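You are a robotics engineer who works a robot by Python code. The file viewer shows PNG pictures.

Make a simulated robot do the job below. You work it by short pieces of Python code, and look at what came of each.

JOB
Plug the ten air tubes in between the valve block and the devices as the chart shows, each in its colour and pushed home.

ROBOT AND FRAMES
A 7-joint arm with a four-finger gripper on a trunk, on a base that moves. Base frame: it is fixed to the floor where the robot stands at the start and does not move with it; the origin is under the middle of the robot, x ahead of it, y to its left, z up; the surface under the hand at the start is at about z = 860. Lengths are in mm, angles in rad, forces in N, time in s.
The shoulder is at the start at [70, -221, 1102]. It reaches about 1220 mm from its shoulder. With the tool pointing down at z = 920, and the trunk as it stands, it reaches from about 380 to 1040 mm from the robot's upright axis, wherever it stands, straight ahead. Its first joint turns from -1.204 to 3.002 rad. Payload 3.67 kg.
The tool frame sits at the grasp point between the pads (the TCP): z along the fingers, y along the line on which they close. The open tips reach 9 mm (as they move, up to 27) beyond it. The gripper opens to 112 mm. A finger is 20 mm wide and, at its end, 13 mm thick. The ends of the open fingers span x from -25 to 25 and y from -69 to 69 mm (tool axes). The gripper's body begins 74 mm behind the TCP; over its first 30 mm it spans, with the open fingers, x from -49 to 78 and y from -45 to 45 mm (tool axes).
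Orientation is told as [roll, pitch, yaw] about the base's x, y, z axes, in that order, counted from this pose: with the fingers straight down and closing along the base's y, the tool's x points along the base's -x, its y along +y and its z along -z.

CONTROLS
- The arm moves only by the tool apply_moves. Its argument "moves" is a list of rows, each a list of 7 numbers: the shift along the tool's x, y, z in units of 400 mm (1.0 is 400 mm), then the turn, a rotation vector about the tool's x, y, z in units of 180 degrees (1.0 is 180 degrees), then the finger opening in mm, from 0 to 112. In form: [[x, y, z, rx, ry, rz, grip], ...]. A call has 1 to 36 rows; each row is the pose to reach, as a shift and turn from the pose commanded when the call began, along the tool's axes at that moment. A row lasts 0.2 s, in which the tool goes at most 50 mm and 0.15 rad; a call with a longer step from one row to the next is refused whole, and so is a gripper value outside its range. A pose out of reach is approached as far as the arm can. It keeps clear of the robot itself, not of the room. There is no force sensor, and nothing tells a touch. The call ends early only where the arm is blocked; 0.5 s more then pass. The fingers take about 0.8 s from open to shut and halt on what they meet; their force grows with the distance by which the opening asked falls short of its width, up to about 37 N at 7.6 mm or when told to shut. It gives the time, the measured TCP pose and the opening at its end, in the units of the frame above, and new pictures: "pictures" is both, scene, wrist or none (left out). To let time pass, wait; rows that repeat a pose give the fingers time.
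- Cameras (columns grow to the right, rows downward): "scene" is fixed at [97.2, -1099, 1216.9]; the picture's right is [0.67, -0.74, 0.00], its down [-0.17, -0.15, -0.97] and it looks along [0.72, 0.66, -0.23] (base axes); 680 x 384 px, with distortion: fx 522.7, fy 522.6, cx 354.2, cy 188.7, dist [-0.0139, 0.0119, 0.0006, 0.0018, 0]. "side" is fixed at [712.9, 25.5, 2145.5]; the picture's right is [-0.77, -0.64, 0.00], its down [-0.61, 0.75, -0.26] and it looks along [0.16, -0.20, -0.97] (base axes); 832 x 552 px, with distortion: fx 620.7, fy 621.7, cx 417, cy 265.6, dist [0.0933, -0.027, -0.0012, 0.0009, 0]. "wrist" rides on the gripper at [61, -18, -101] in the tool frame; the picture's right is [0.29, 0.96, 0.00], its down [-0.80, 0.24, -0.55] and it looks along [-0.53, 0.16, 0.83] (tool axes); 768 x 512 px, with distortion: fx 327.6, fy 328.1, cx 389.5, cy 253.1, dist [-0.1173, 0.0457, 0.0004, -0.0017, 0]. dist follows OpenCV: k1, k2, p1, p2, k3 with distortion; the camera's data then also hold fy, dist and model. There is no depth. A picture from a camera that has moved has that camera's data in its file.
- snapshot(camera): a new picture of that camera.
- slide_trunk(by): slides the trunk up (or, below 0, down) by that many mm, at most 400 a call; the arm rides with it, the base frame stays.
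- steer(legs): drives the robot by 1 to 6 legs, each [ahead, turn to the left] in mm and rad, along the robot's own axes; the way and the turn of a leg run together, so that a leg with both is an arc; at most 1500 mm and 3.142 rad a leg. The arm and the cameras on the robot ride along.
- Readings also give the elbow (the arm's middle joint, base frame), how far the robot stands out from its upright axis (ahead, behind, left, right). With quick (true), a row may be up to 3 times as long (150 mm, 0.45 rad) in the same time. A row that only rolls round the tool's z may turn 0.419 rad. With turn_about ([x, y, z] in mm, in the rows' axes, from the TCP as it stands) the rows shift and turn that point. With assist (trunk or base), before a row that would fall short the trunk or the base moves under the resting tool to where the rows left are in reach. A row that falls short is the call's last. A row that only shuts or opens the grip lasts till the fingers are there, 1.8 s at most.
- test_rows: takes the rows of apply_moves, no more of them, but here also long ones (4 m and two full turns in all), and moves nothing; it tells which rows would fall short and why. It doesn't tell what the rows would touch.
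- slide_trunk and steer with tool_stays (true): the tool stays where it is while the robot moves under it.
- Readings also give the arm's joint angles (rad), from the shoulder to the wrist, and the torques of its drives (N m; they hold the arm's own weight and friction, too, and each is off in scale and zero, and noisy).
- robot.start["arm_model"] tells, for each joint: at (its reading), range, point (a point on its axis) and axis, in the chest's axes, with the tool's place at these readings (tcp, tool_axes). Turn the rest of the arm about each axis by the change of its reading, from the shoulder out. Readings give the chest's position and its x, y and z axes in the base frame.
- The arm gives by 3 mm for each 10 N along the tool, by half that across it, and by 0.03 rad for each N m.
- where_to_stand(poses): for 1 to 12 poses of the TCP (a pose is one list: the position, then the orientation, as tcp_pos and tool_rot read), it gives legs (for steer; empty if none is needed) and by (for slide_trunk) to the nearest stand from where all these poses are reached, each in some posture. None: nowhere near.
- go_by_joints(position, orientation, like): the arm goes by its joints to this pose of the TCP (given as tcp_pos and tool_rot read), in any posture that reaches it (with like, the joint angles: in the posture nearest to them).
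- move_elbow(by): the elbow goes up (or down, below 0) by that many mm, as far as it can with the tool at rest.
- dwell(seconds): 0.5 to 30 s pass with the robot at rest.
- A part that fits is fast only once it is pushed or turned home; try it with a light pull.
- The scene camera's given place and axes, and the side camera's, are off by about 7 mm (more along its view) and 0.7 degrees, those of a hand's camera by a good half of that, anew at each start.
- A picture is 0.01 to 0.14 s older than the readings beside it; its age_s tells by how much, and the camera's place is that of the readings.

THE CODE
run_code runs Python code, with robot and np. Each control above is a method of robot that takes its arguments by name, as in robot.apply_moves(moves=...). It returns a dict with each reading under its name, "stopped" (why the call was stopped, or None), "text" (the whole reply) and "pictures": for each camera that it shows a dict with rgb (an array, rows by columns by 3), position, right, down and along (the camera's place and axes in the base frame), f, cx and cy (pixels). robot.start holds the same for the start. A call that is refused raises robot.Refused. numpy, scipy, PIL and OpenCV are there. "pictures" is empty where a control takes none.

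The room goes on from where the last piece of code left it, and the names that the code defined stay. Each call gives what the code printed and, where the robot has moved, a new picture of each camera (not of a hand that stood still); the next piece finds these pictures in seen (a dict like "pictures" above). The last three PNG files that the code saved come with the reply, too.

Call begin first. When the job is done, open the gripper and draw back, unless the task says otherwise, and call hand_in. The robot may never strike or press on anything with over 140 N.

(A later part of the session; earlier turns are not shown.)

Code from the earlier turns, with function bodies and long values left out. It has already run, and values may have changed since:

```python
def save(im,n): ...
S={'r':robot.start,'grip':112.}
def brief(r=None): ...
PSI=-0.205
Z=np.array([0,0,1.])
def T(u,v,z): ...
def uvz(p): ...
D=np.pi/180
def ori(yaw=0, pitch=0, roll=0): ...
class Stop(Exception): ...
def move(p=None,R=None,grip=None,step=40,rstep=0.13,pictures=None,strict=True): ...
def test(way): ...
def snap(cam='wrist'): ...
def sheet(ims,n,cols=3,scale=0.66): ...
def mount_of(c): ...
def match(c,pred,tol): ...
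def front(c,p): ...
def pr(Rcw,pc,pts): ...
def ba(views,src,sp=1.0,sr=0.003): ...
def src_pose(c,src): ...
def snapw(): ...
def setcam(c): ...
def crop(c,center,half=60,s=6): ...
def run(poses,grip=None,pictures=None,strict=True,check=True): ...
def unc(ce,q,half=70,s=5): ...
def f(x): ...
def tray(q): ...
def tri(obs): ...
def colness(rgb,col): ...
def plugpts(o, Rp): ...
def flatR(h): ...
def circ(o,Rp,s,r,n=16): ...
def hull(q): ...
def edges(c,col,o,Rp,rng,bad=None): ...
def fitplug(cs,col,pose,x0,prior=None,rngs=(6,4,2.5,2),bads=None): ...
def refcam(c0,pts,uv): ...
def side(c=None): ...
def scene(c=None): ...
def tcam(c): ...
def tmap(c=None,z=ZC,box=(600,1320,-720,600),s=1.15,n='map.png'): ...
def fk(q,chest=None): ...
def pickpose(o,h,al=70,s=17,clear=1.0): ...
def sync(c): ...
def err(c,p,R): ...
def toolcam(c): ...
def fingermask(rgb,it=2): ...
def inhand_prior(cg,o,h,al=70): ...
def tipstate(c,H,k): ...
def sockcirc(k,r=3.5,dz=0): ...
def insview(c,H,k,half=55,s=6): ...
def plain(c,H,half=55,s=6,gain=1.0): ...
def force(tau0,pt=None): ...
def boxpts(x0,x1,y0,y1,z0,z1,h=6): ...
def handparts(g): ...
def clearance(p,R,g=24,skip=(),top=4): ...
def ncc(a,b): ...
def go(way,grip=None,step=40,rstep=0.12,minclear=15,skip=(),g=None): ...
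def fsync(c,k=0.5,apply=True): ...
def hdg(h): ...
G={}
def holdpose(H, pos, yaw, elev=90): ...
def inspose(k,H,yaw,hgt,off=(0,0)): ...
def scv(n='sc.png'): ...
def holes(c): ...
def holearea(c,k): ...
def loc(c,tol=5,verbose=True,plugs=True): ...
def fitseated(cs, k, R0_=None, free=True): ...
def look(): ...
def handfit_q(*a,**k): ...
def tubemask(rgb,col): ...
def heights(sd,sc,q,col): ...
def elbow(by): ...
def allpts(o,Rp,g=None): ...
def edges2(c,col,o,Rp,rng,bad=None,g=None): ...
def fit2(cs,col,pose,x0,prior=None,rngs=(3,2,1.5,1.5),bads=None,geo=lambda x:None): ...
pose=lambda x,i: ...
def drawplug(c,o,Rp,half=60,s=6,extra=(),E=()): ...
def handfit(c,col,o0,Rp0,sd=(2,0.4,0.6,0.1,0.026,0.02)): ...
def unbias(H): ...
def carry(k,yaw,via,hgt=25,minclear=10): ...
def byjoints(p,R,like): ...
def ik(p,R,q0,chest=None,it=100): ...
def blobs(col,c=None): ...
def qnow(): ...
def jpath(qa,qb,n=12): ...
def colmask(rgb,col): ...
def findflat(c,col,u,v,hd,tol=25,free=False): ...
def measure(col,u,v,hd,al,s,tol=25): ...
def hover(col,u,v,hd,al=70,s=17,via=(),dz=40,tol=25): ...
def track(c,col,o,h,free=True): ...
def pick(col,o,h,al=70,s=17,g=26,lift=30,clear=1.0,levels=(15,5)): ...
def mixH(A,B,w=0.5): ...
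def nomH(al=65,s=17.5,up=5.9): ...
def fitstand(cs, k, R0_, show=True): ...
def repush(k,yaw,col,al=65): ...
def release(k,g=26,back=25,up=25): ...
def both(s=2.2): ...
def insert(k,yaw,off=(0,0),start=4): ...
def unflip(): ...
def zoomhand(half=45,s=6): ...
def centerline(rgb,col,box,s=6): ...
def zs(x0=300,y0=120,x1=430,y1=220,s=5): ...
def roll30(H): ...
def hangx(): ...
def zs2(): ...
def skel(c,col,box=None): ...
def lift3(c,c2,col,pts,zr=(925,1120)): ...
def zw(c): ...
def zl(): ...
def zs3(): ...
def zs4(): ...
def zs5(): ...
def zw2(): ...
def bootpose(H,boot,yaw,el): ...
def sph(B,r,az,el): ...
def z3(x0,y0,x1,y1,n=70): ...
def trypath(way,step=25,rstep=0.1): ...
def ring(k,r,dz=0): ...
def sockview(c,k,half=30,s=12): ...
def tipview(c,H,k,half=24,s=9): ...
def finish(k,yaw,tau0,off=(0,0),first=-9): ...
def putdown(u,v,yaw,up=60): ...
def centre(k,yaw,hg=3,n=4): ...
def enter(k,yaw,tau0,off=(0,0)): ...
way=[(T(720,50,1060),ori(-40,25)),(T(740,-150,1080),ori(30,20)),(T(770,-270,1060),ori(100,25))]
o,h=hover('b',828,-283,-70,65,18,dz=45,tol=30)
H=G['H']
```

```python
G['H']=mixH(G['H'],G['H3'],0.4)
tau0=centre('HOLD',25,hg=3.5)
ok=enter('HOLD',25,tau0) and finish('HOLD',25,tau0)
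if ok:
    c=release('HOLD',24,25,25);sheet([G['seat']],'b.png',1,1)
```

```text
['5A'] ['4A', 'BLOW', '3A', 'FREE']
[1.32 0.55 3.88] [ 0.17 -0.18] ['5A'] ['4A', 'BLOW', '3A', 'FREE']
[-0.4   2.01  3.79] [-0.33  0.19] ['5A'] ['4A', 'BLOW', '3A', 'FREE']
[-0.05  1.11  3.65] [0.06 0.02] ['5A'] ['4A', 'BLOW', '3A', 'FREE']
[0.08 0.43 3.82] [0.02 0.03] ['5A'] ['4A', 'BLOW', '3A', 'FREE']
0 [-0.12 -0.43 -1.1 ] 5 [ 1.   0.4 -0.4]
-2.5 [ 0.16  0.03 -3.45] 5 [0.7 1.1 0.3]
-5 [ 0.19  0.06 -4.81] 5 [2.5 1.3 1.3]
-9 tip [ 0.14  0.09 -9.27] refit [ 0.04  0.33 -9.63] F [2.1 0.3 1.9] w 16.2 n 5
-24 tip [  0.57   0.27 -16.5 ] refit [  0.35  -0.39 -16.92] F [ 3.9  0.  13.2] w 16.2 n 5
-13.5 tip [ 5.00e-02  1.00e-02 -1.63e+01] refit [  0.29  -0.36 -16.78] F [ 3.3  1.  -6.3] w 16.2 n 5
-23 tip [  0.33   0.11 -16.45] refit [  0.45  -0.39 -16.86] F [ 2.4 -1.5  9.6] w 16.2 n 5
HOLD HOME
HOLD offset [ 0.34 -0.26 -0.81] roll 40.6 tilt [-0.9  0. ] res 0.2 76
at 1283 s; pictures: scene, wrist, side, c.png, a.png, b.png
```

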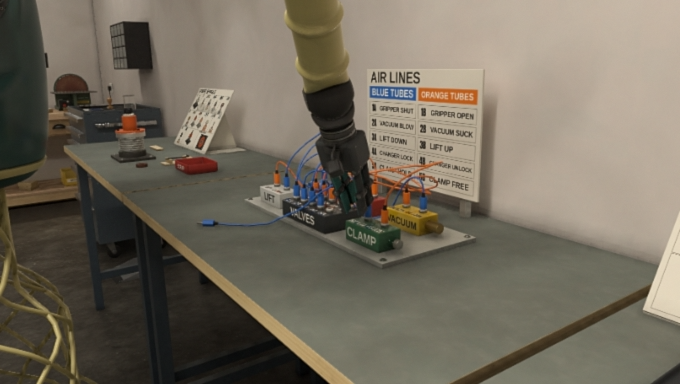

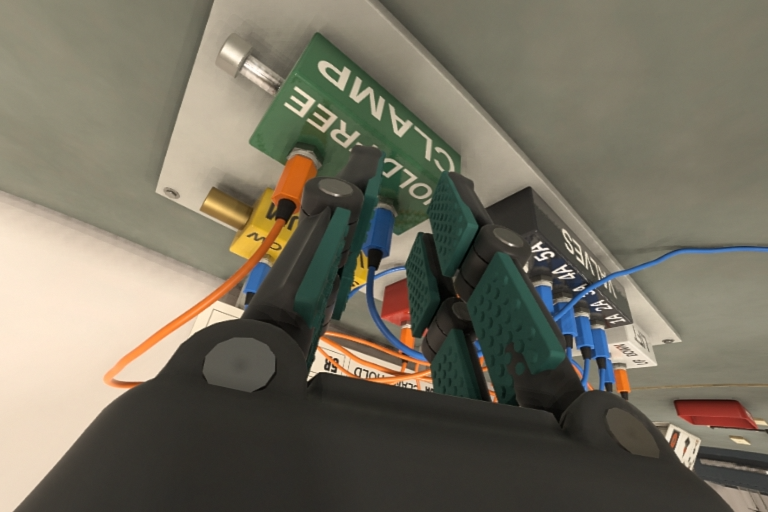

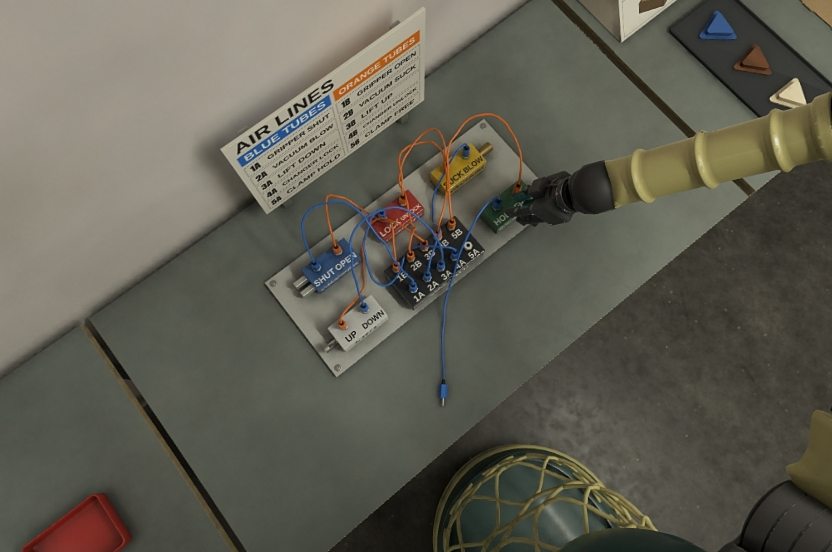

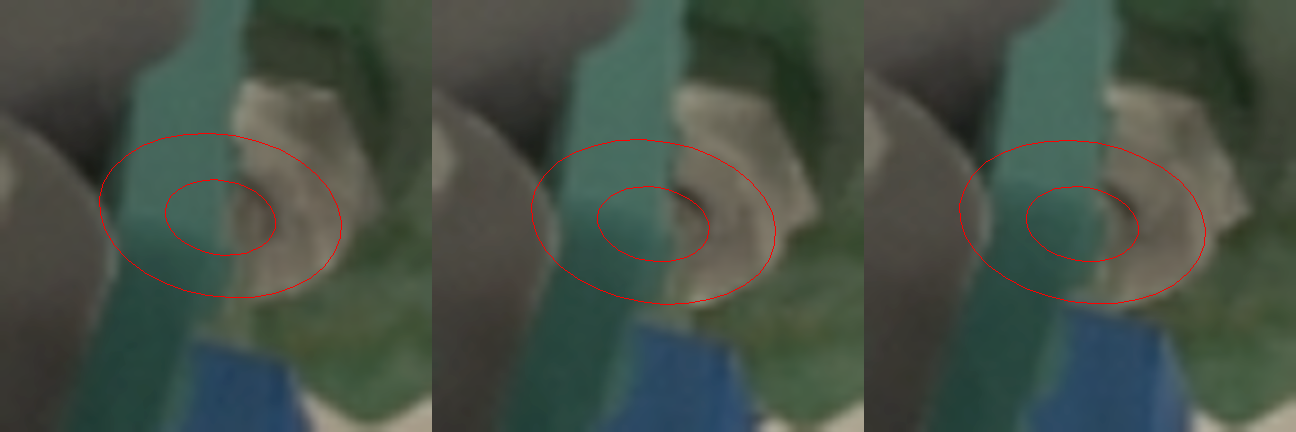

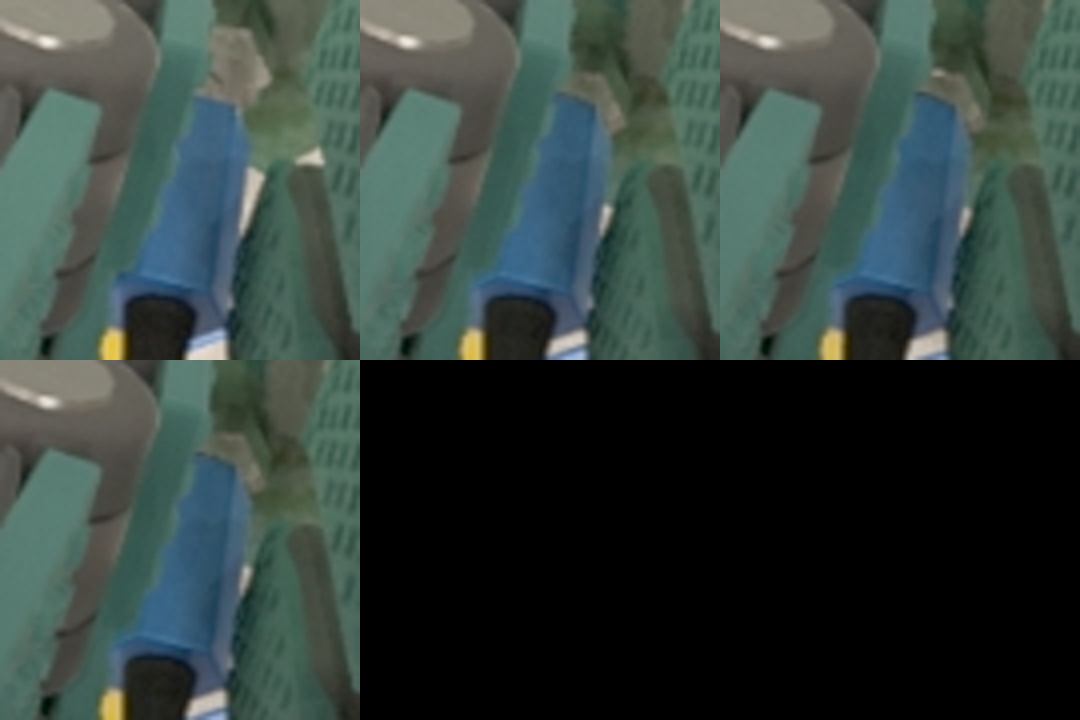

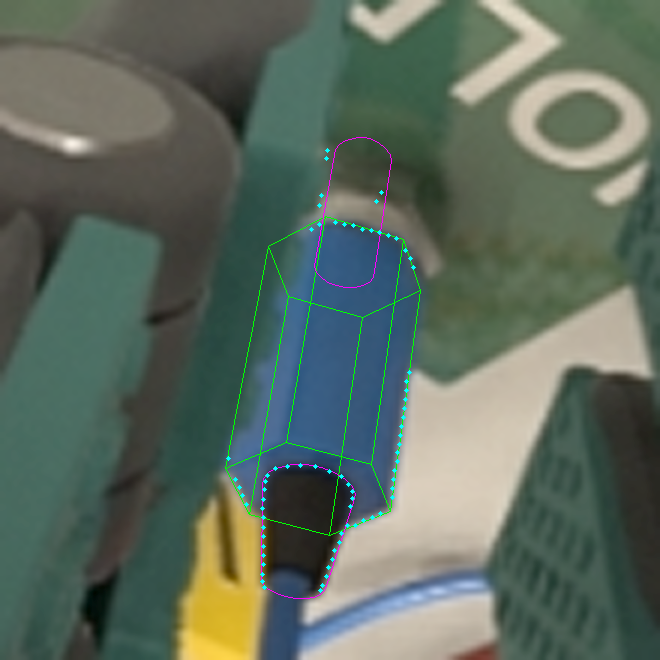

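```python
move(S['p']+G['x']*50+20*Z,step=15)
go([(T(770,-200,1090),ori(0,0)),(T(720,-30,1080),ori(-45,25))],grip=44);brief()
c=look();o,h=findflat(c,'b',735,75,128,35,True)
for al,s in((62,18.5),(60,18.5),(57,19)):
    print(al,clearance(*pickpose(o,h,al,s),26,skip=[('finger','table')],top=4),clearance(*inspose('5A',nomH(al,s),0,-16),16,skip=['5A'],top=2))
m=uvz(o-13*flatR(h)[:,0]);hd=(h-PSI)/D
o,h=hover('b',m[0],m[1],hd,57,19,dz=55);save(both(),'x.png')
```

```text
t 1288.1 tcp [698.1, -176.1, 1078.3] rot [-0.003, 0.437, -0.991] g 43.6 q [2.32, 0.681, 0.473, 2.29, -0.813, -0.705, 1.566] stopped None
plug front [712.3  88.  867.2] heading 138.1 res 0.19 72
  free fit: shift [ 0.4  0.4 -1.3] yaw,pitch,roll [-1.4  2.8  4.8] res 0.11
62 [(3.4, 'wrist', '3A'), (6.6, 'wrist', '2A'), (15.8, 'wrist', '4A'), (21.5, 'knuckle', 'table')] [(6.9, 'finger', '4A'), (9.3, 'finger', 'valve')]
60 [(11.5, 'wrist', '3A'), (13.3, 'wrist', '2A'), (22.9, 'knuckle', 'table'), (24.2, 'wrist', '4A')] [(6.9, 'finger', '4A'), (7.9, 'finger', 'valve')]
57 [(23.7, 'wrist', '3A'), (23.8, 'wrist', '2A'), (24.9, 'knuckle', 'table'), (36.7, 'wrist', '4A')] [(6.1, 'finger', 'valve'), (6.9, 'finger', '4A')]
t 1290.5 tcp [730.0, -81.5, 948.7] rot [0.004, 0.996, -0.931] g 43.6 q [1.693, 0.672, 0.808, 1.941, -0.431, -0.89, 1.126] stopped None
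elbow [ 737. -405. 1372.]
plug front [713.9  87.7 867.2] heading 137.4 res 0.18 134
  free fit: shift [-0.1  0.4 -2.1] yaw,pitch,roll [-0.4  3.1 -3.1] res 0.12
clear [(23.5, 'wrist', '3A'), (24.2, 'wrist', '2A'), (24.9, 'knuckle', 'table')]
at 1291 s; pictures: scene, wrist, side, a.png, x.png
```

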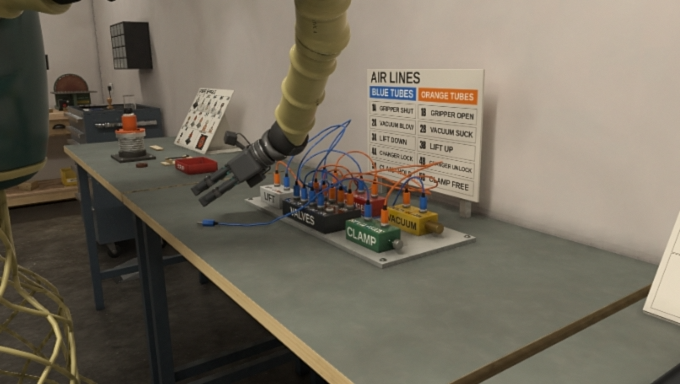

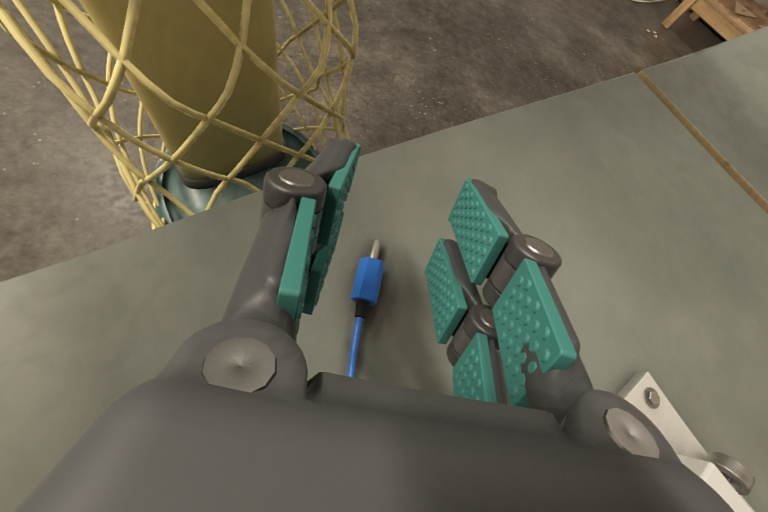

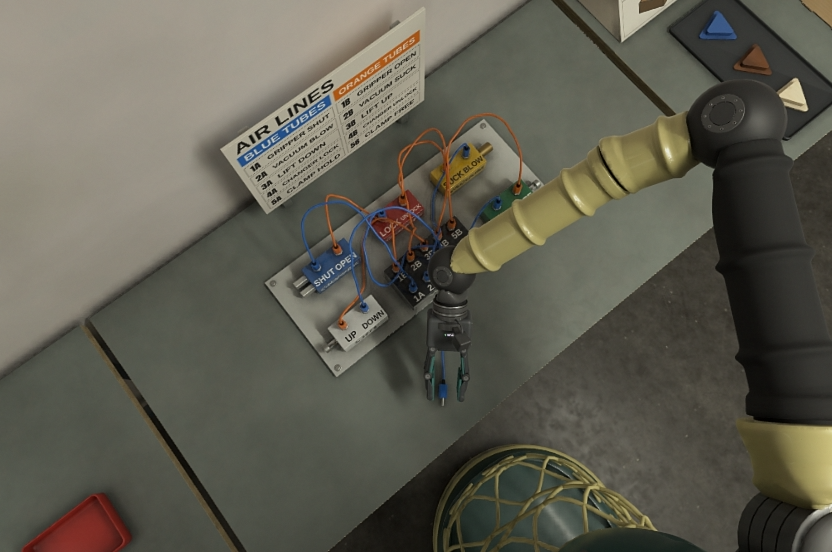

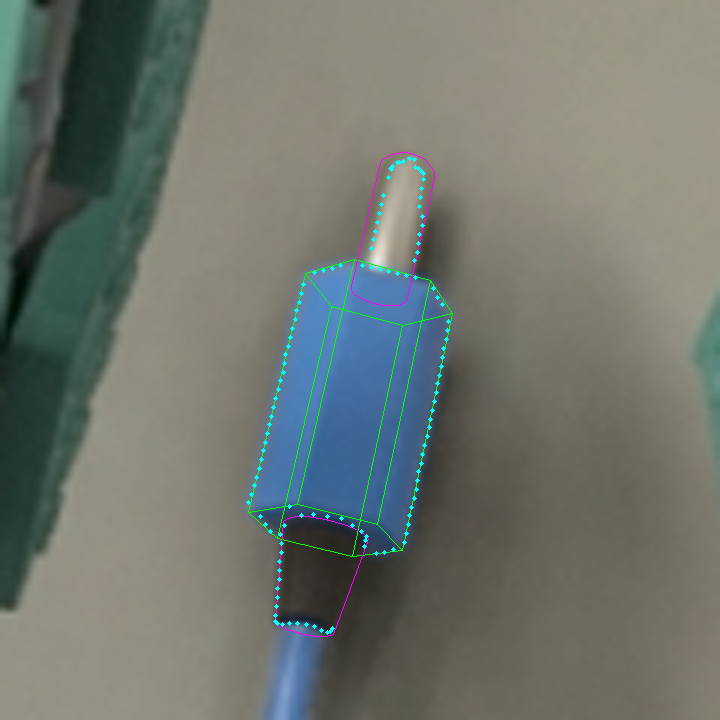

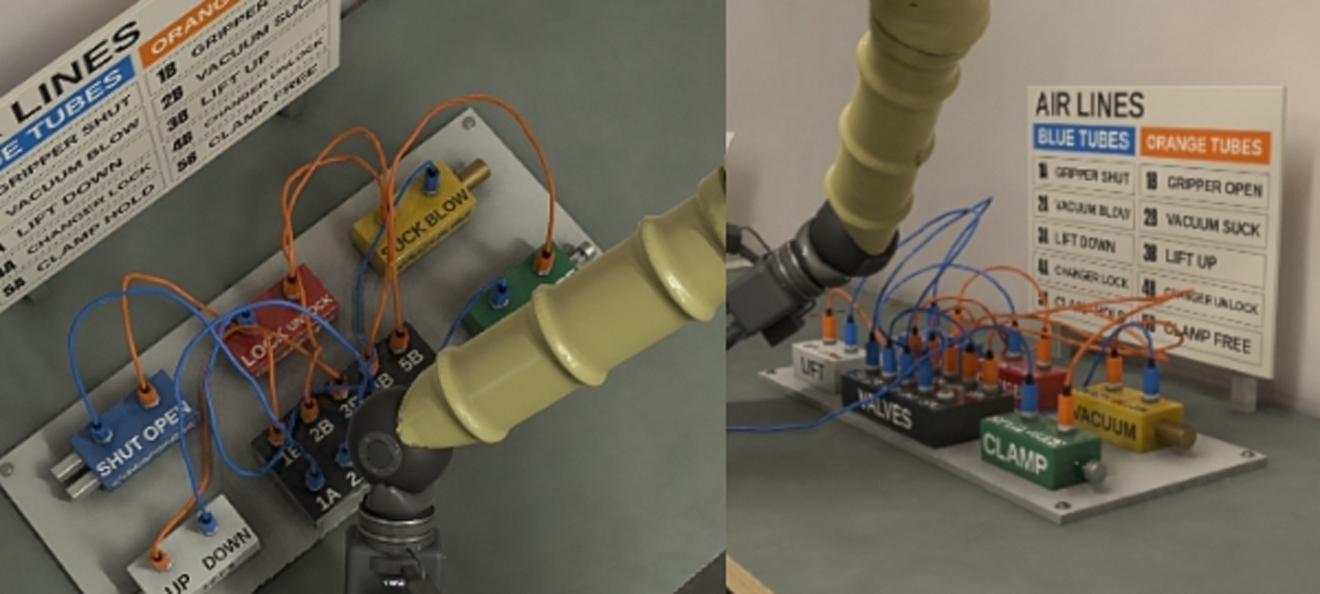

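```python
print(clearance(*pickpose(o,h,55,19.5),26,skip=[('finger','table')],top=3))
pick('b',o,h,55,19.5,g=26,lift=20,levels=(28,14,5))
G['H']=mixH(G['H'],G['H0'],0.5);H=G['H']
print(clearance(*inspose('5A',H,0,-16),16,skip=['5A'],top=3))
B=np.array([941,-245,957.])
way=[bootpose(H,sph(B,r,az,el),yaw,e) for r,az,el,yaw,e in[(378,126,2,-48,12),(380,127,25,-50,16),(390,128,52,-52,12)]]
print(trypath(way));go(way,step=18,rstep=0.08,minclear=10);brief();print('elbow',uvz(S['r']['elbow']).round())
save(both(),'x.png')
```

```text
[(26.3, 'knuckle', 'table'), (31.3, 'wrist', '2A'), (31.5, 'wrist', '3A')]
plug front [713.9  88.1 867.2] heading 137.4 res 0.12 n 135 | free dz -0.6 ypr [-0.3  2.  -1.1] res 0.11
 err (array([ 0.28, -1.19,  1.2 ]), array([-0.0003,  0.0034, -0.0033]))
plug front [713.8  88.3 867.2] heading 137.5 res 0.15 n 140 | free dz -1.1 ypr [-0.4  2.5 -0.1] res 0.16
 err (array([-0.95,  0.87, -0.68]), array([ 0.0002,  0.0031, -0.0027]))
plug front [714.4  87.4 867.2] heading 137.1 res 0.12 n 133 | free dz -0.9 ypr [-0.1  0.6 -1.4] res 0.10
 err (array([ 0.63, -1.16, -0.49]), array([-0.0068, -0.0029,  0.0029]))
 err (array([0.9 , 0.33, 1.07]), array([ 0.0055, -0.003 ,  0.0035])) F [-0.1  2.  -0. ]
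plug front [714.1  87.8 867.2] heading 137.3 res 0.10 n 136 | free dz -0.8 ypr [-0.1  1.  -0.2] res 0.09
width 16.1
width 16.1
hand: shift [ 1.17 -0.19 -0.52] turn deg [ 2.3 -0.2  0.1] res 0.14 88 tip [ 0.37  0.13 53.31]
[(6.3, 'finger', 'valve'), (7.0, 'finger', '4A'), (24.2, 'knuckle', '4A')]
every row is in reach
t 1302.0 tcp [757.8, -201.5, 1292.8] rot [-0.002, 0.755, -1.109] g 16.1 q [2.456, 0.89, 0.689, 2.056, -0.353, -1.201, 1.482] stopped None
elbow [ 555. -492. 1596.]
at 1302 s; pictures: scene, wrist, side, a.png, x.png
```

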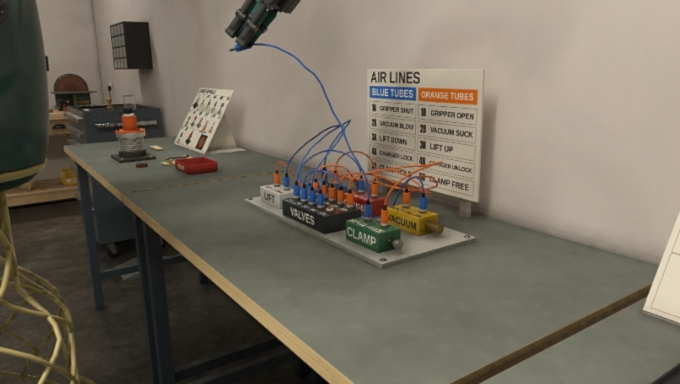

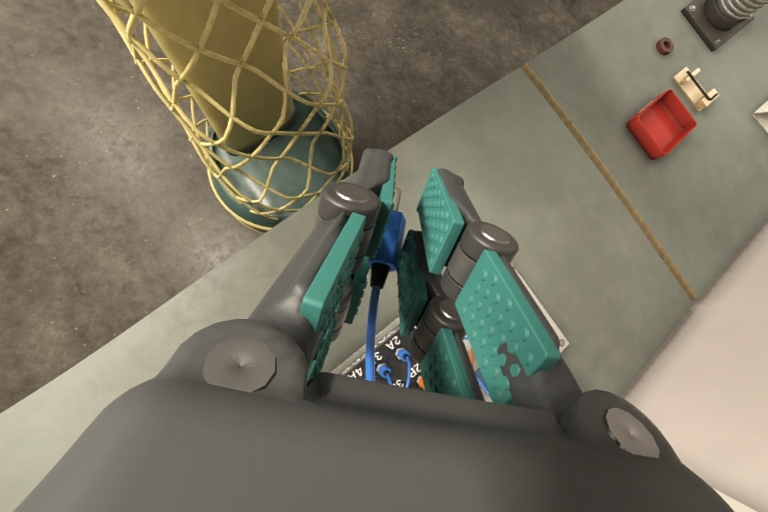

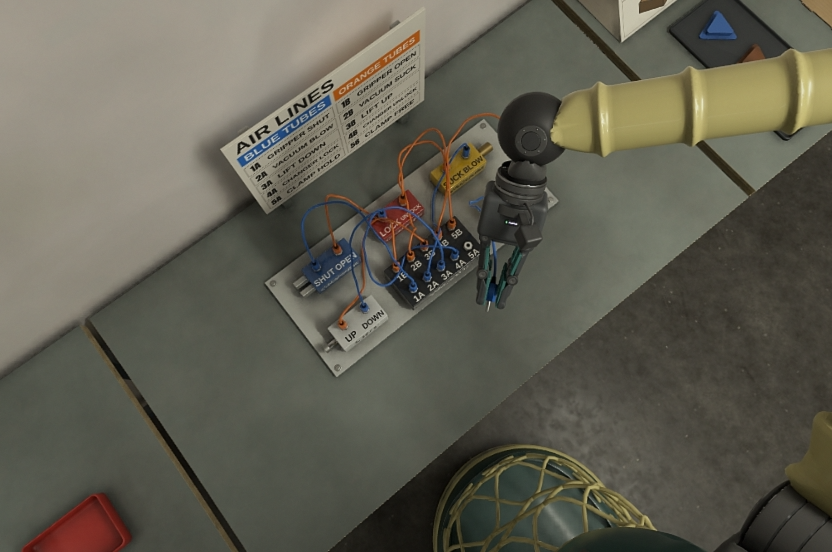

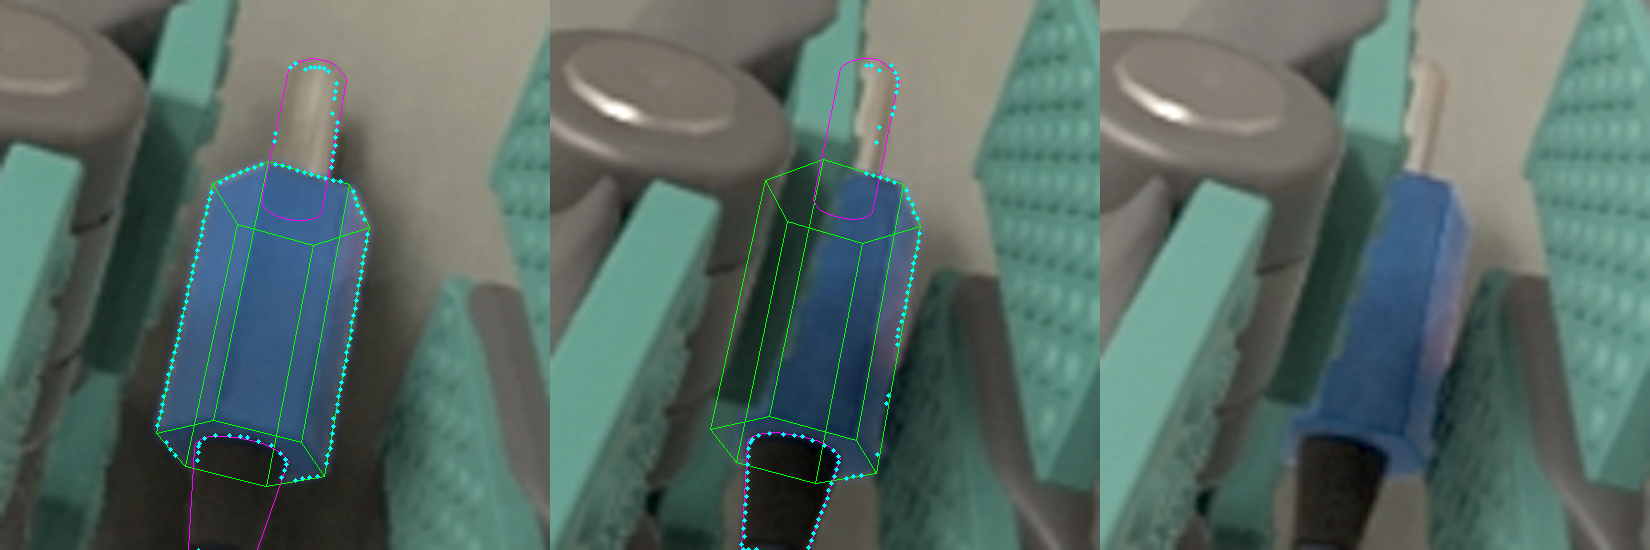

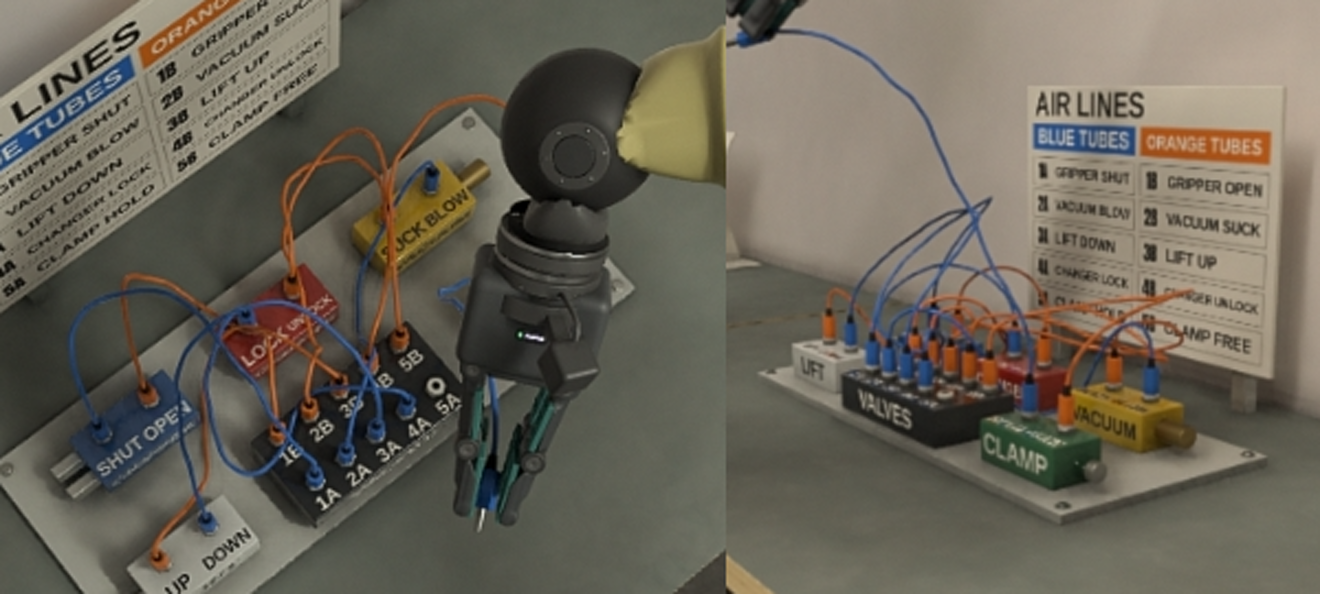

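```python
way=[bootpose(H,sph(B,r,az,el),yaw,e) for r,az,el,yaw,e in[(335,130,56,-45,45),(260,132,52,-30,72),(180,130,40,-12,88)]]
print(trypath(way));go(way,step=15,rstep=0.08,minclear=10);brief();print('elbow',uvz(S['r']['elbow']).round())
save(both(),'x.png')
```

```text
every row is in reach
t 1306.9 tcp [775.7, -296.9, 1064.9] rot [0.01, -0.573, -0.417] g 16.1 q [2.382, 0.616, 0.305, 2.463, -2.417, -0.878, 2.246] stopped None
elbow [ 636. -392. 1634.]
at 1307 s; pictures: scene, wrist, side, x.png
```

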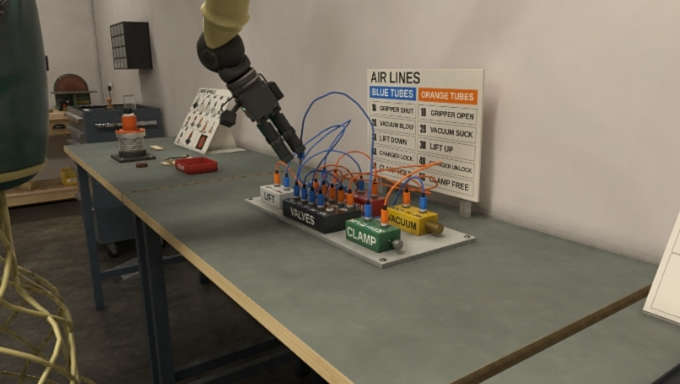

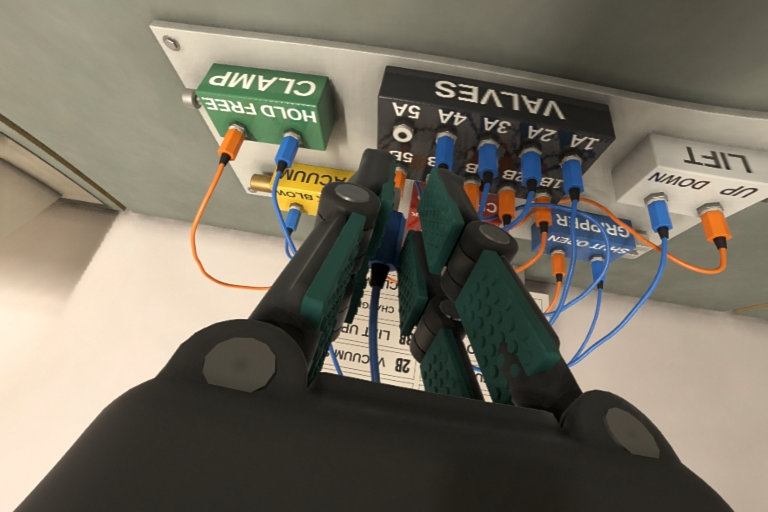

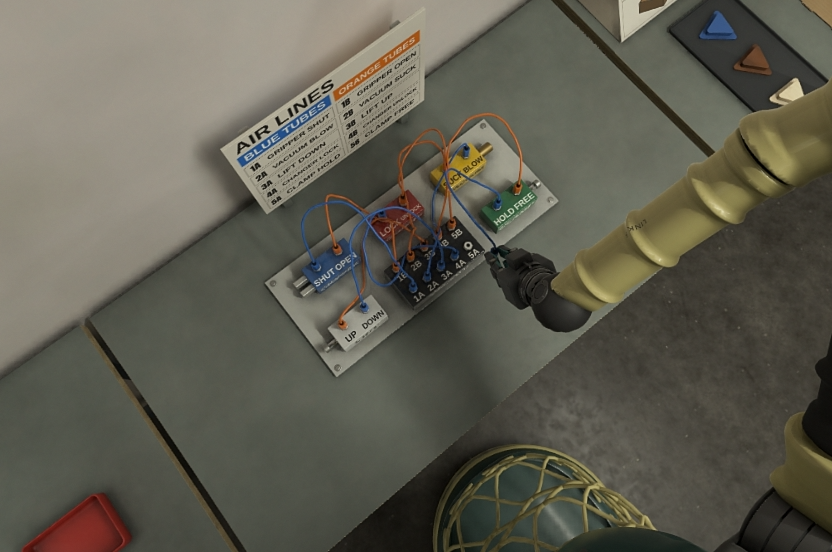

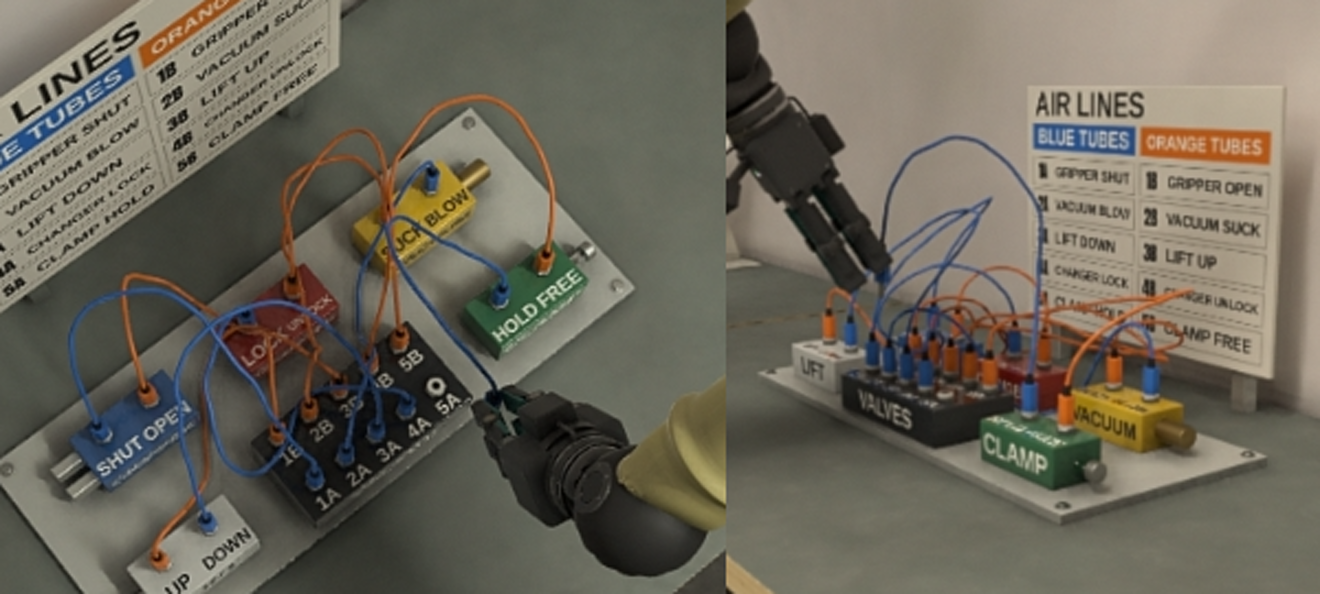

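```python
c=carry('5A',0,[(878,-144,975,-2,90),(902,-144,953,0,90)],hgt=14,minclear=3)
save(both(),'x.png')
```

```text
final clear [(6.3, 'finger', 'valve'), (7.0, 'finger', '4A'), (24.2, 'knuckle', '4A')]
t 1308.7 tcp [835.3, -319.7, 975.8] rot [0.005, -0.606, -0.212] g 16.1 q [2.164, 0.654, 0.302, 2.278, -2.707, -0.768, 2.173] stopped None
elbow [ 683. -408. 1549.]
(array([-0.58928522,  1.51190807, 13.00728064]), array([-0.17,  0.21])) 7
hand: shift [ 1.06 -0.21 -0.46] turn deg [ 1.9 -1.1 -0.1] res 0.2 89 tip [ 0.83  0.3  52.84]
was [2.900e-01 4.000e-02 5.253e+01]
at 1309 s; pictures: scene, wrist, side, sc.png, b.png, x.png
```

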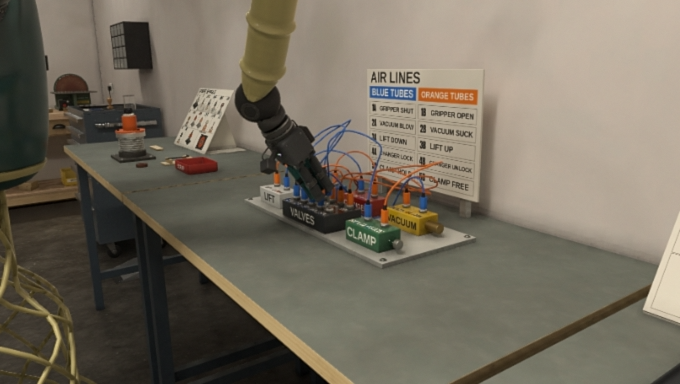

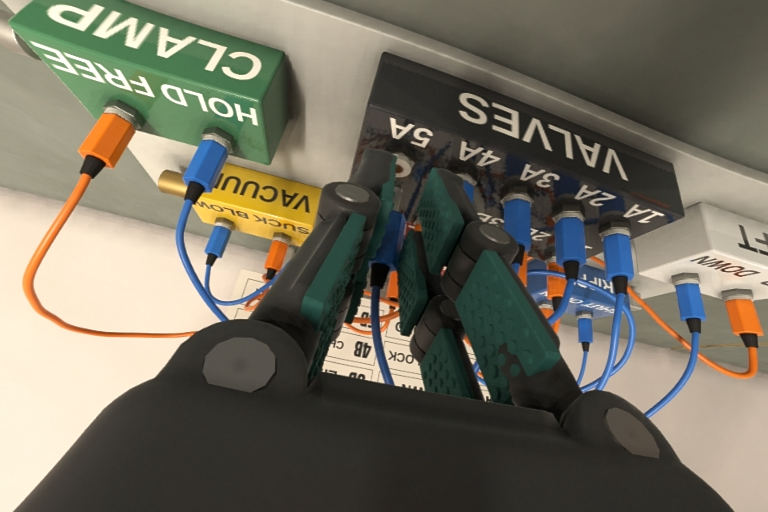

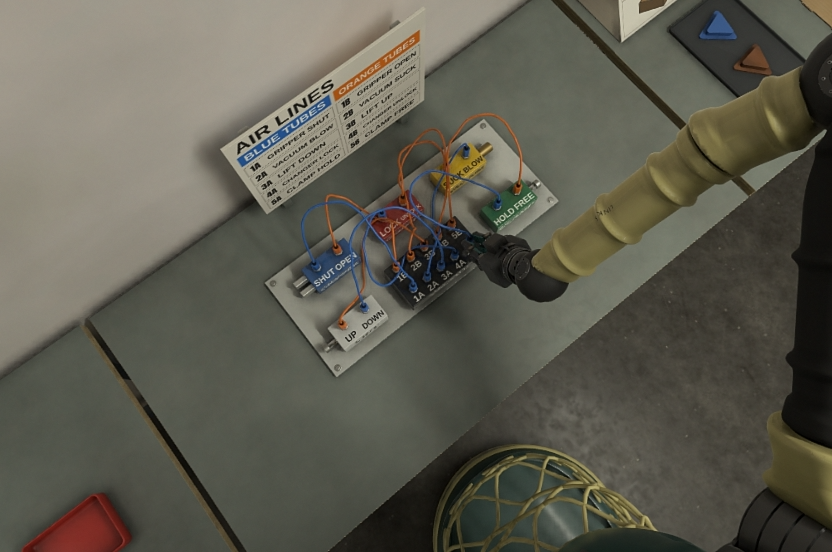

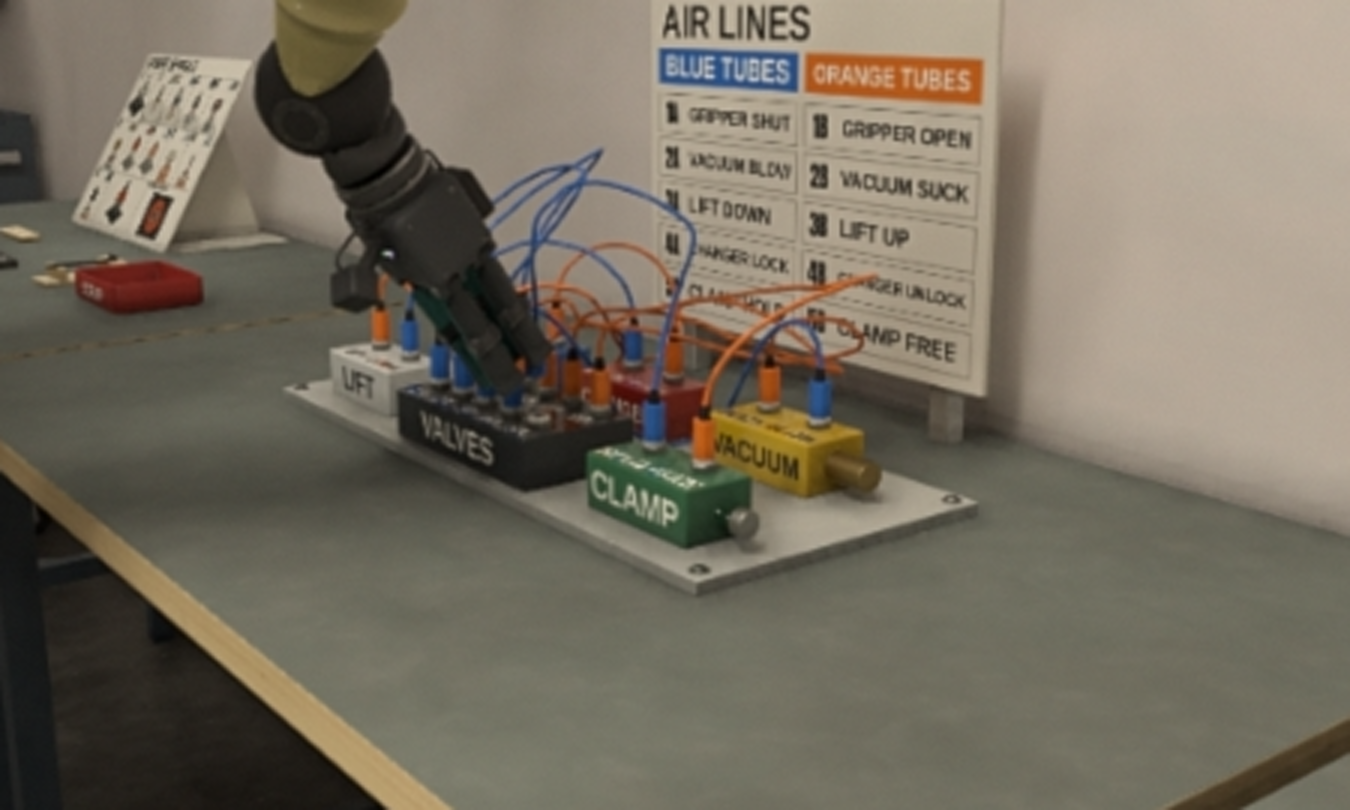

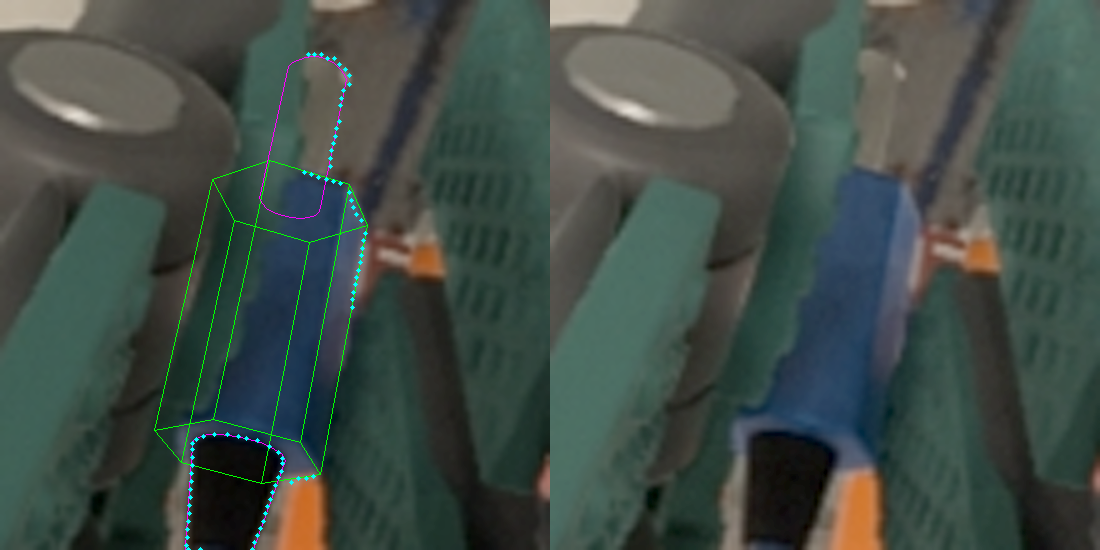

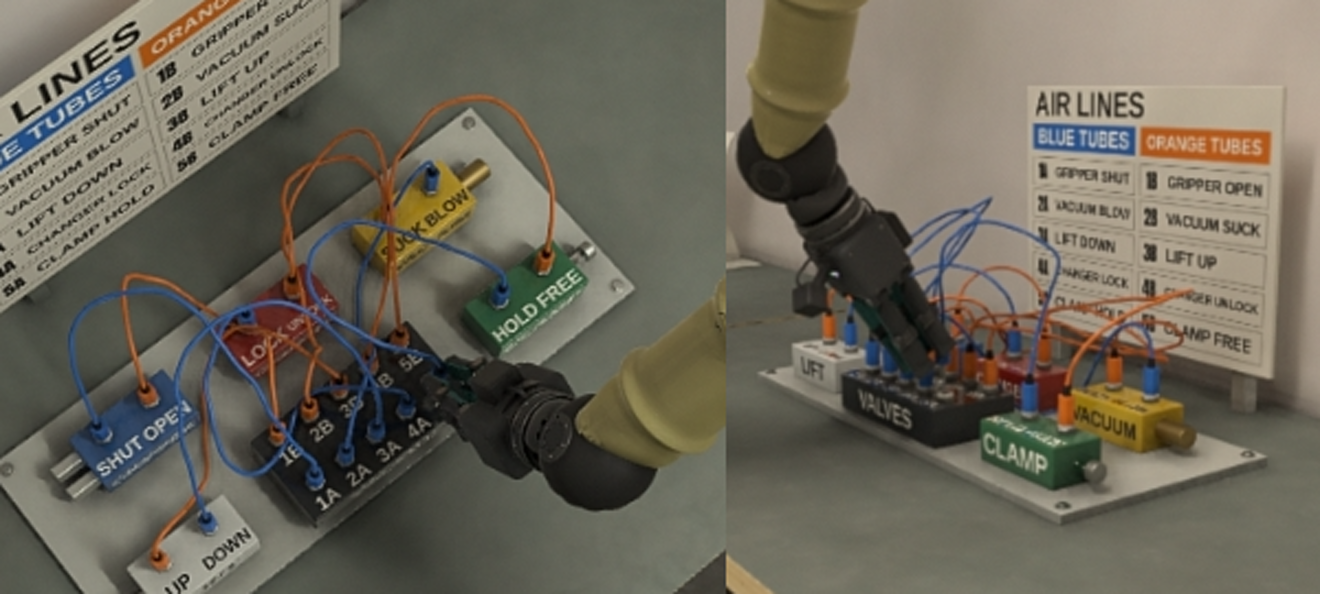

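```python
elbow(-70);fsync(look(),0.7)
G['H']=mixH(G['H'],G['H3'],0.4)
tau0=centre('5A',0,hg=3.5)
ok=enter('5A',0,tau0) and finish('5A',0,tau0)
if ok:
    c=release('5A',22,25,20);sheet([G['seat']],'b.png',1,1)
```

```text
t 1310.0 tcp [834.6, -320.1, 976.6] rot [0.005, -0.615, -0.202] g 16.1 q [2.051, 0.853, 0.497, 2.281, -2.621, -0.878, 1.901] stopped None
elbow [ 642. -479. 1484.]
[] ['1B', '4A', '2B', '2A', '1A', '3A', 'FREE', 'HOLD']
[ 0.25 -0.26  3.64] [0.01 0.19] [] ['1B', '2B', '2A', '1A', '3A', 'FREE', 'HOLD']
[ 0.2  -0.14  3.61] [-0.01  0.2 ] [] ['1B', '2B', '2A', '1A', '3A', 'FREE', 'HOLD']
0 [-0.64  0.22  0.  ] 7 [ 0.  -0.   0.1]
-2.5 [ 0.21 -0.04 -2.33] 7 [ 0.6 -0.3 -0.9]
-5 [ 0.03 -0.28 -3.81] 6 [ 0.7  1.5 -0.1]
-9 tip [ 0.02 -0.25 -7.68] refit [ 0.36 -0.33 -8.15] F [1.3 1.9 2.4] w 16.1 n 6
-24 tip [  0.23  -0.25 -16.24] refit [  0.84  -0.15 -16.66] F [ 1.3 -3.5 17.7] w 16.1 n 6
-13.5 tip [  0.1   -0.24 -16.17] refit [  0.51  -0.15 -16.63] F [ 0.3 -0.5 -8.1] w 16.1 n 6
-23 tip [  0.29  -0.16 -16.24] refit [  0.8   -0.02 -16.69] F [-0.3 -7.5 16.1] w 16.1 n 6
5A HOME
5A offset [ 0.13 -0.15 -0.69] roll 18.8 tilt [-0.6  0.9] res 0.18 92
at 1322 s; pictures: scene, wrist, side, c.png, a.png, b.png
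```

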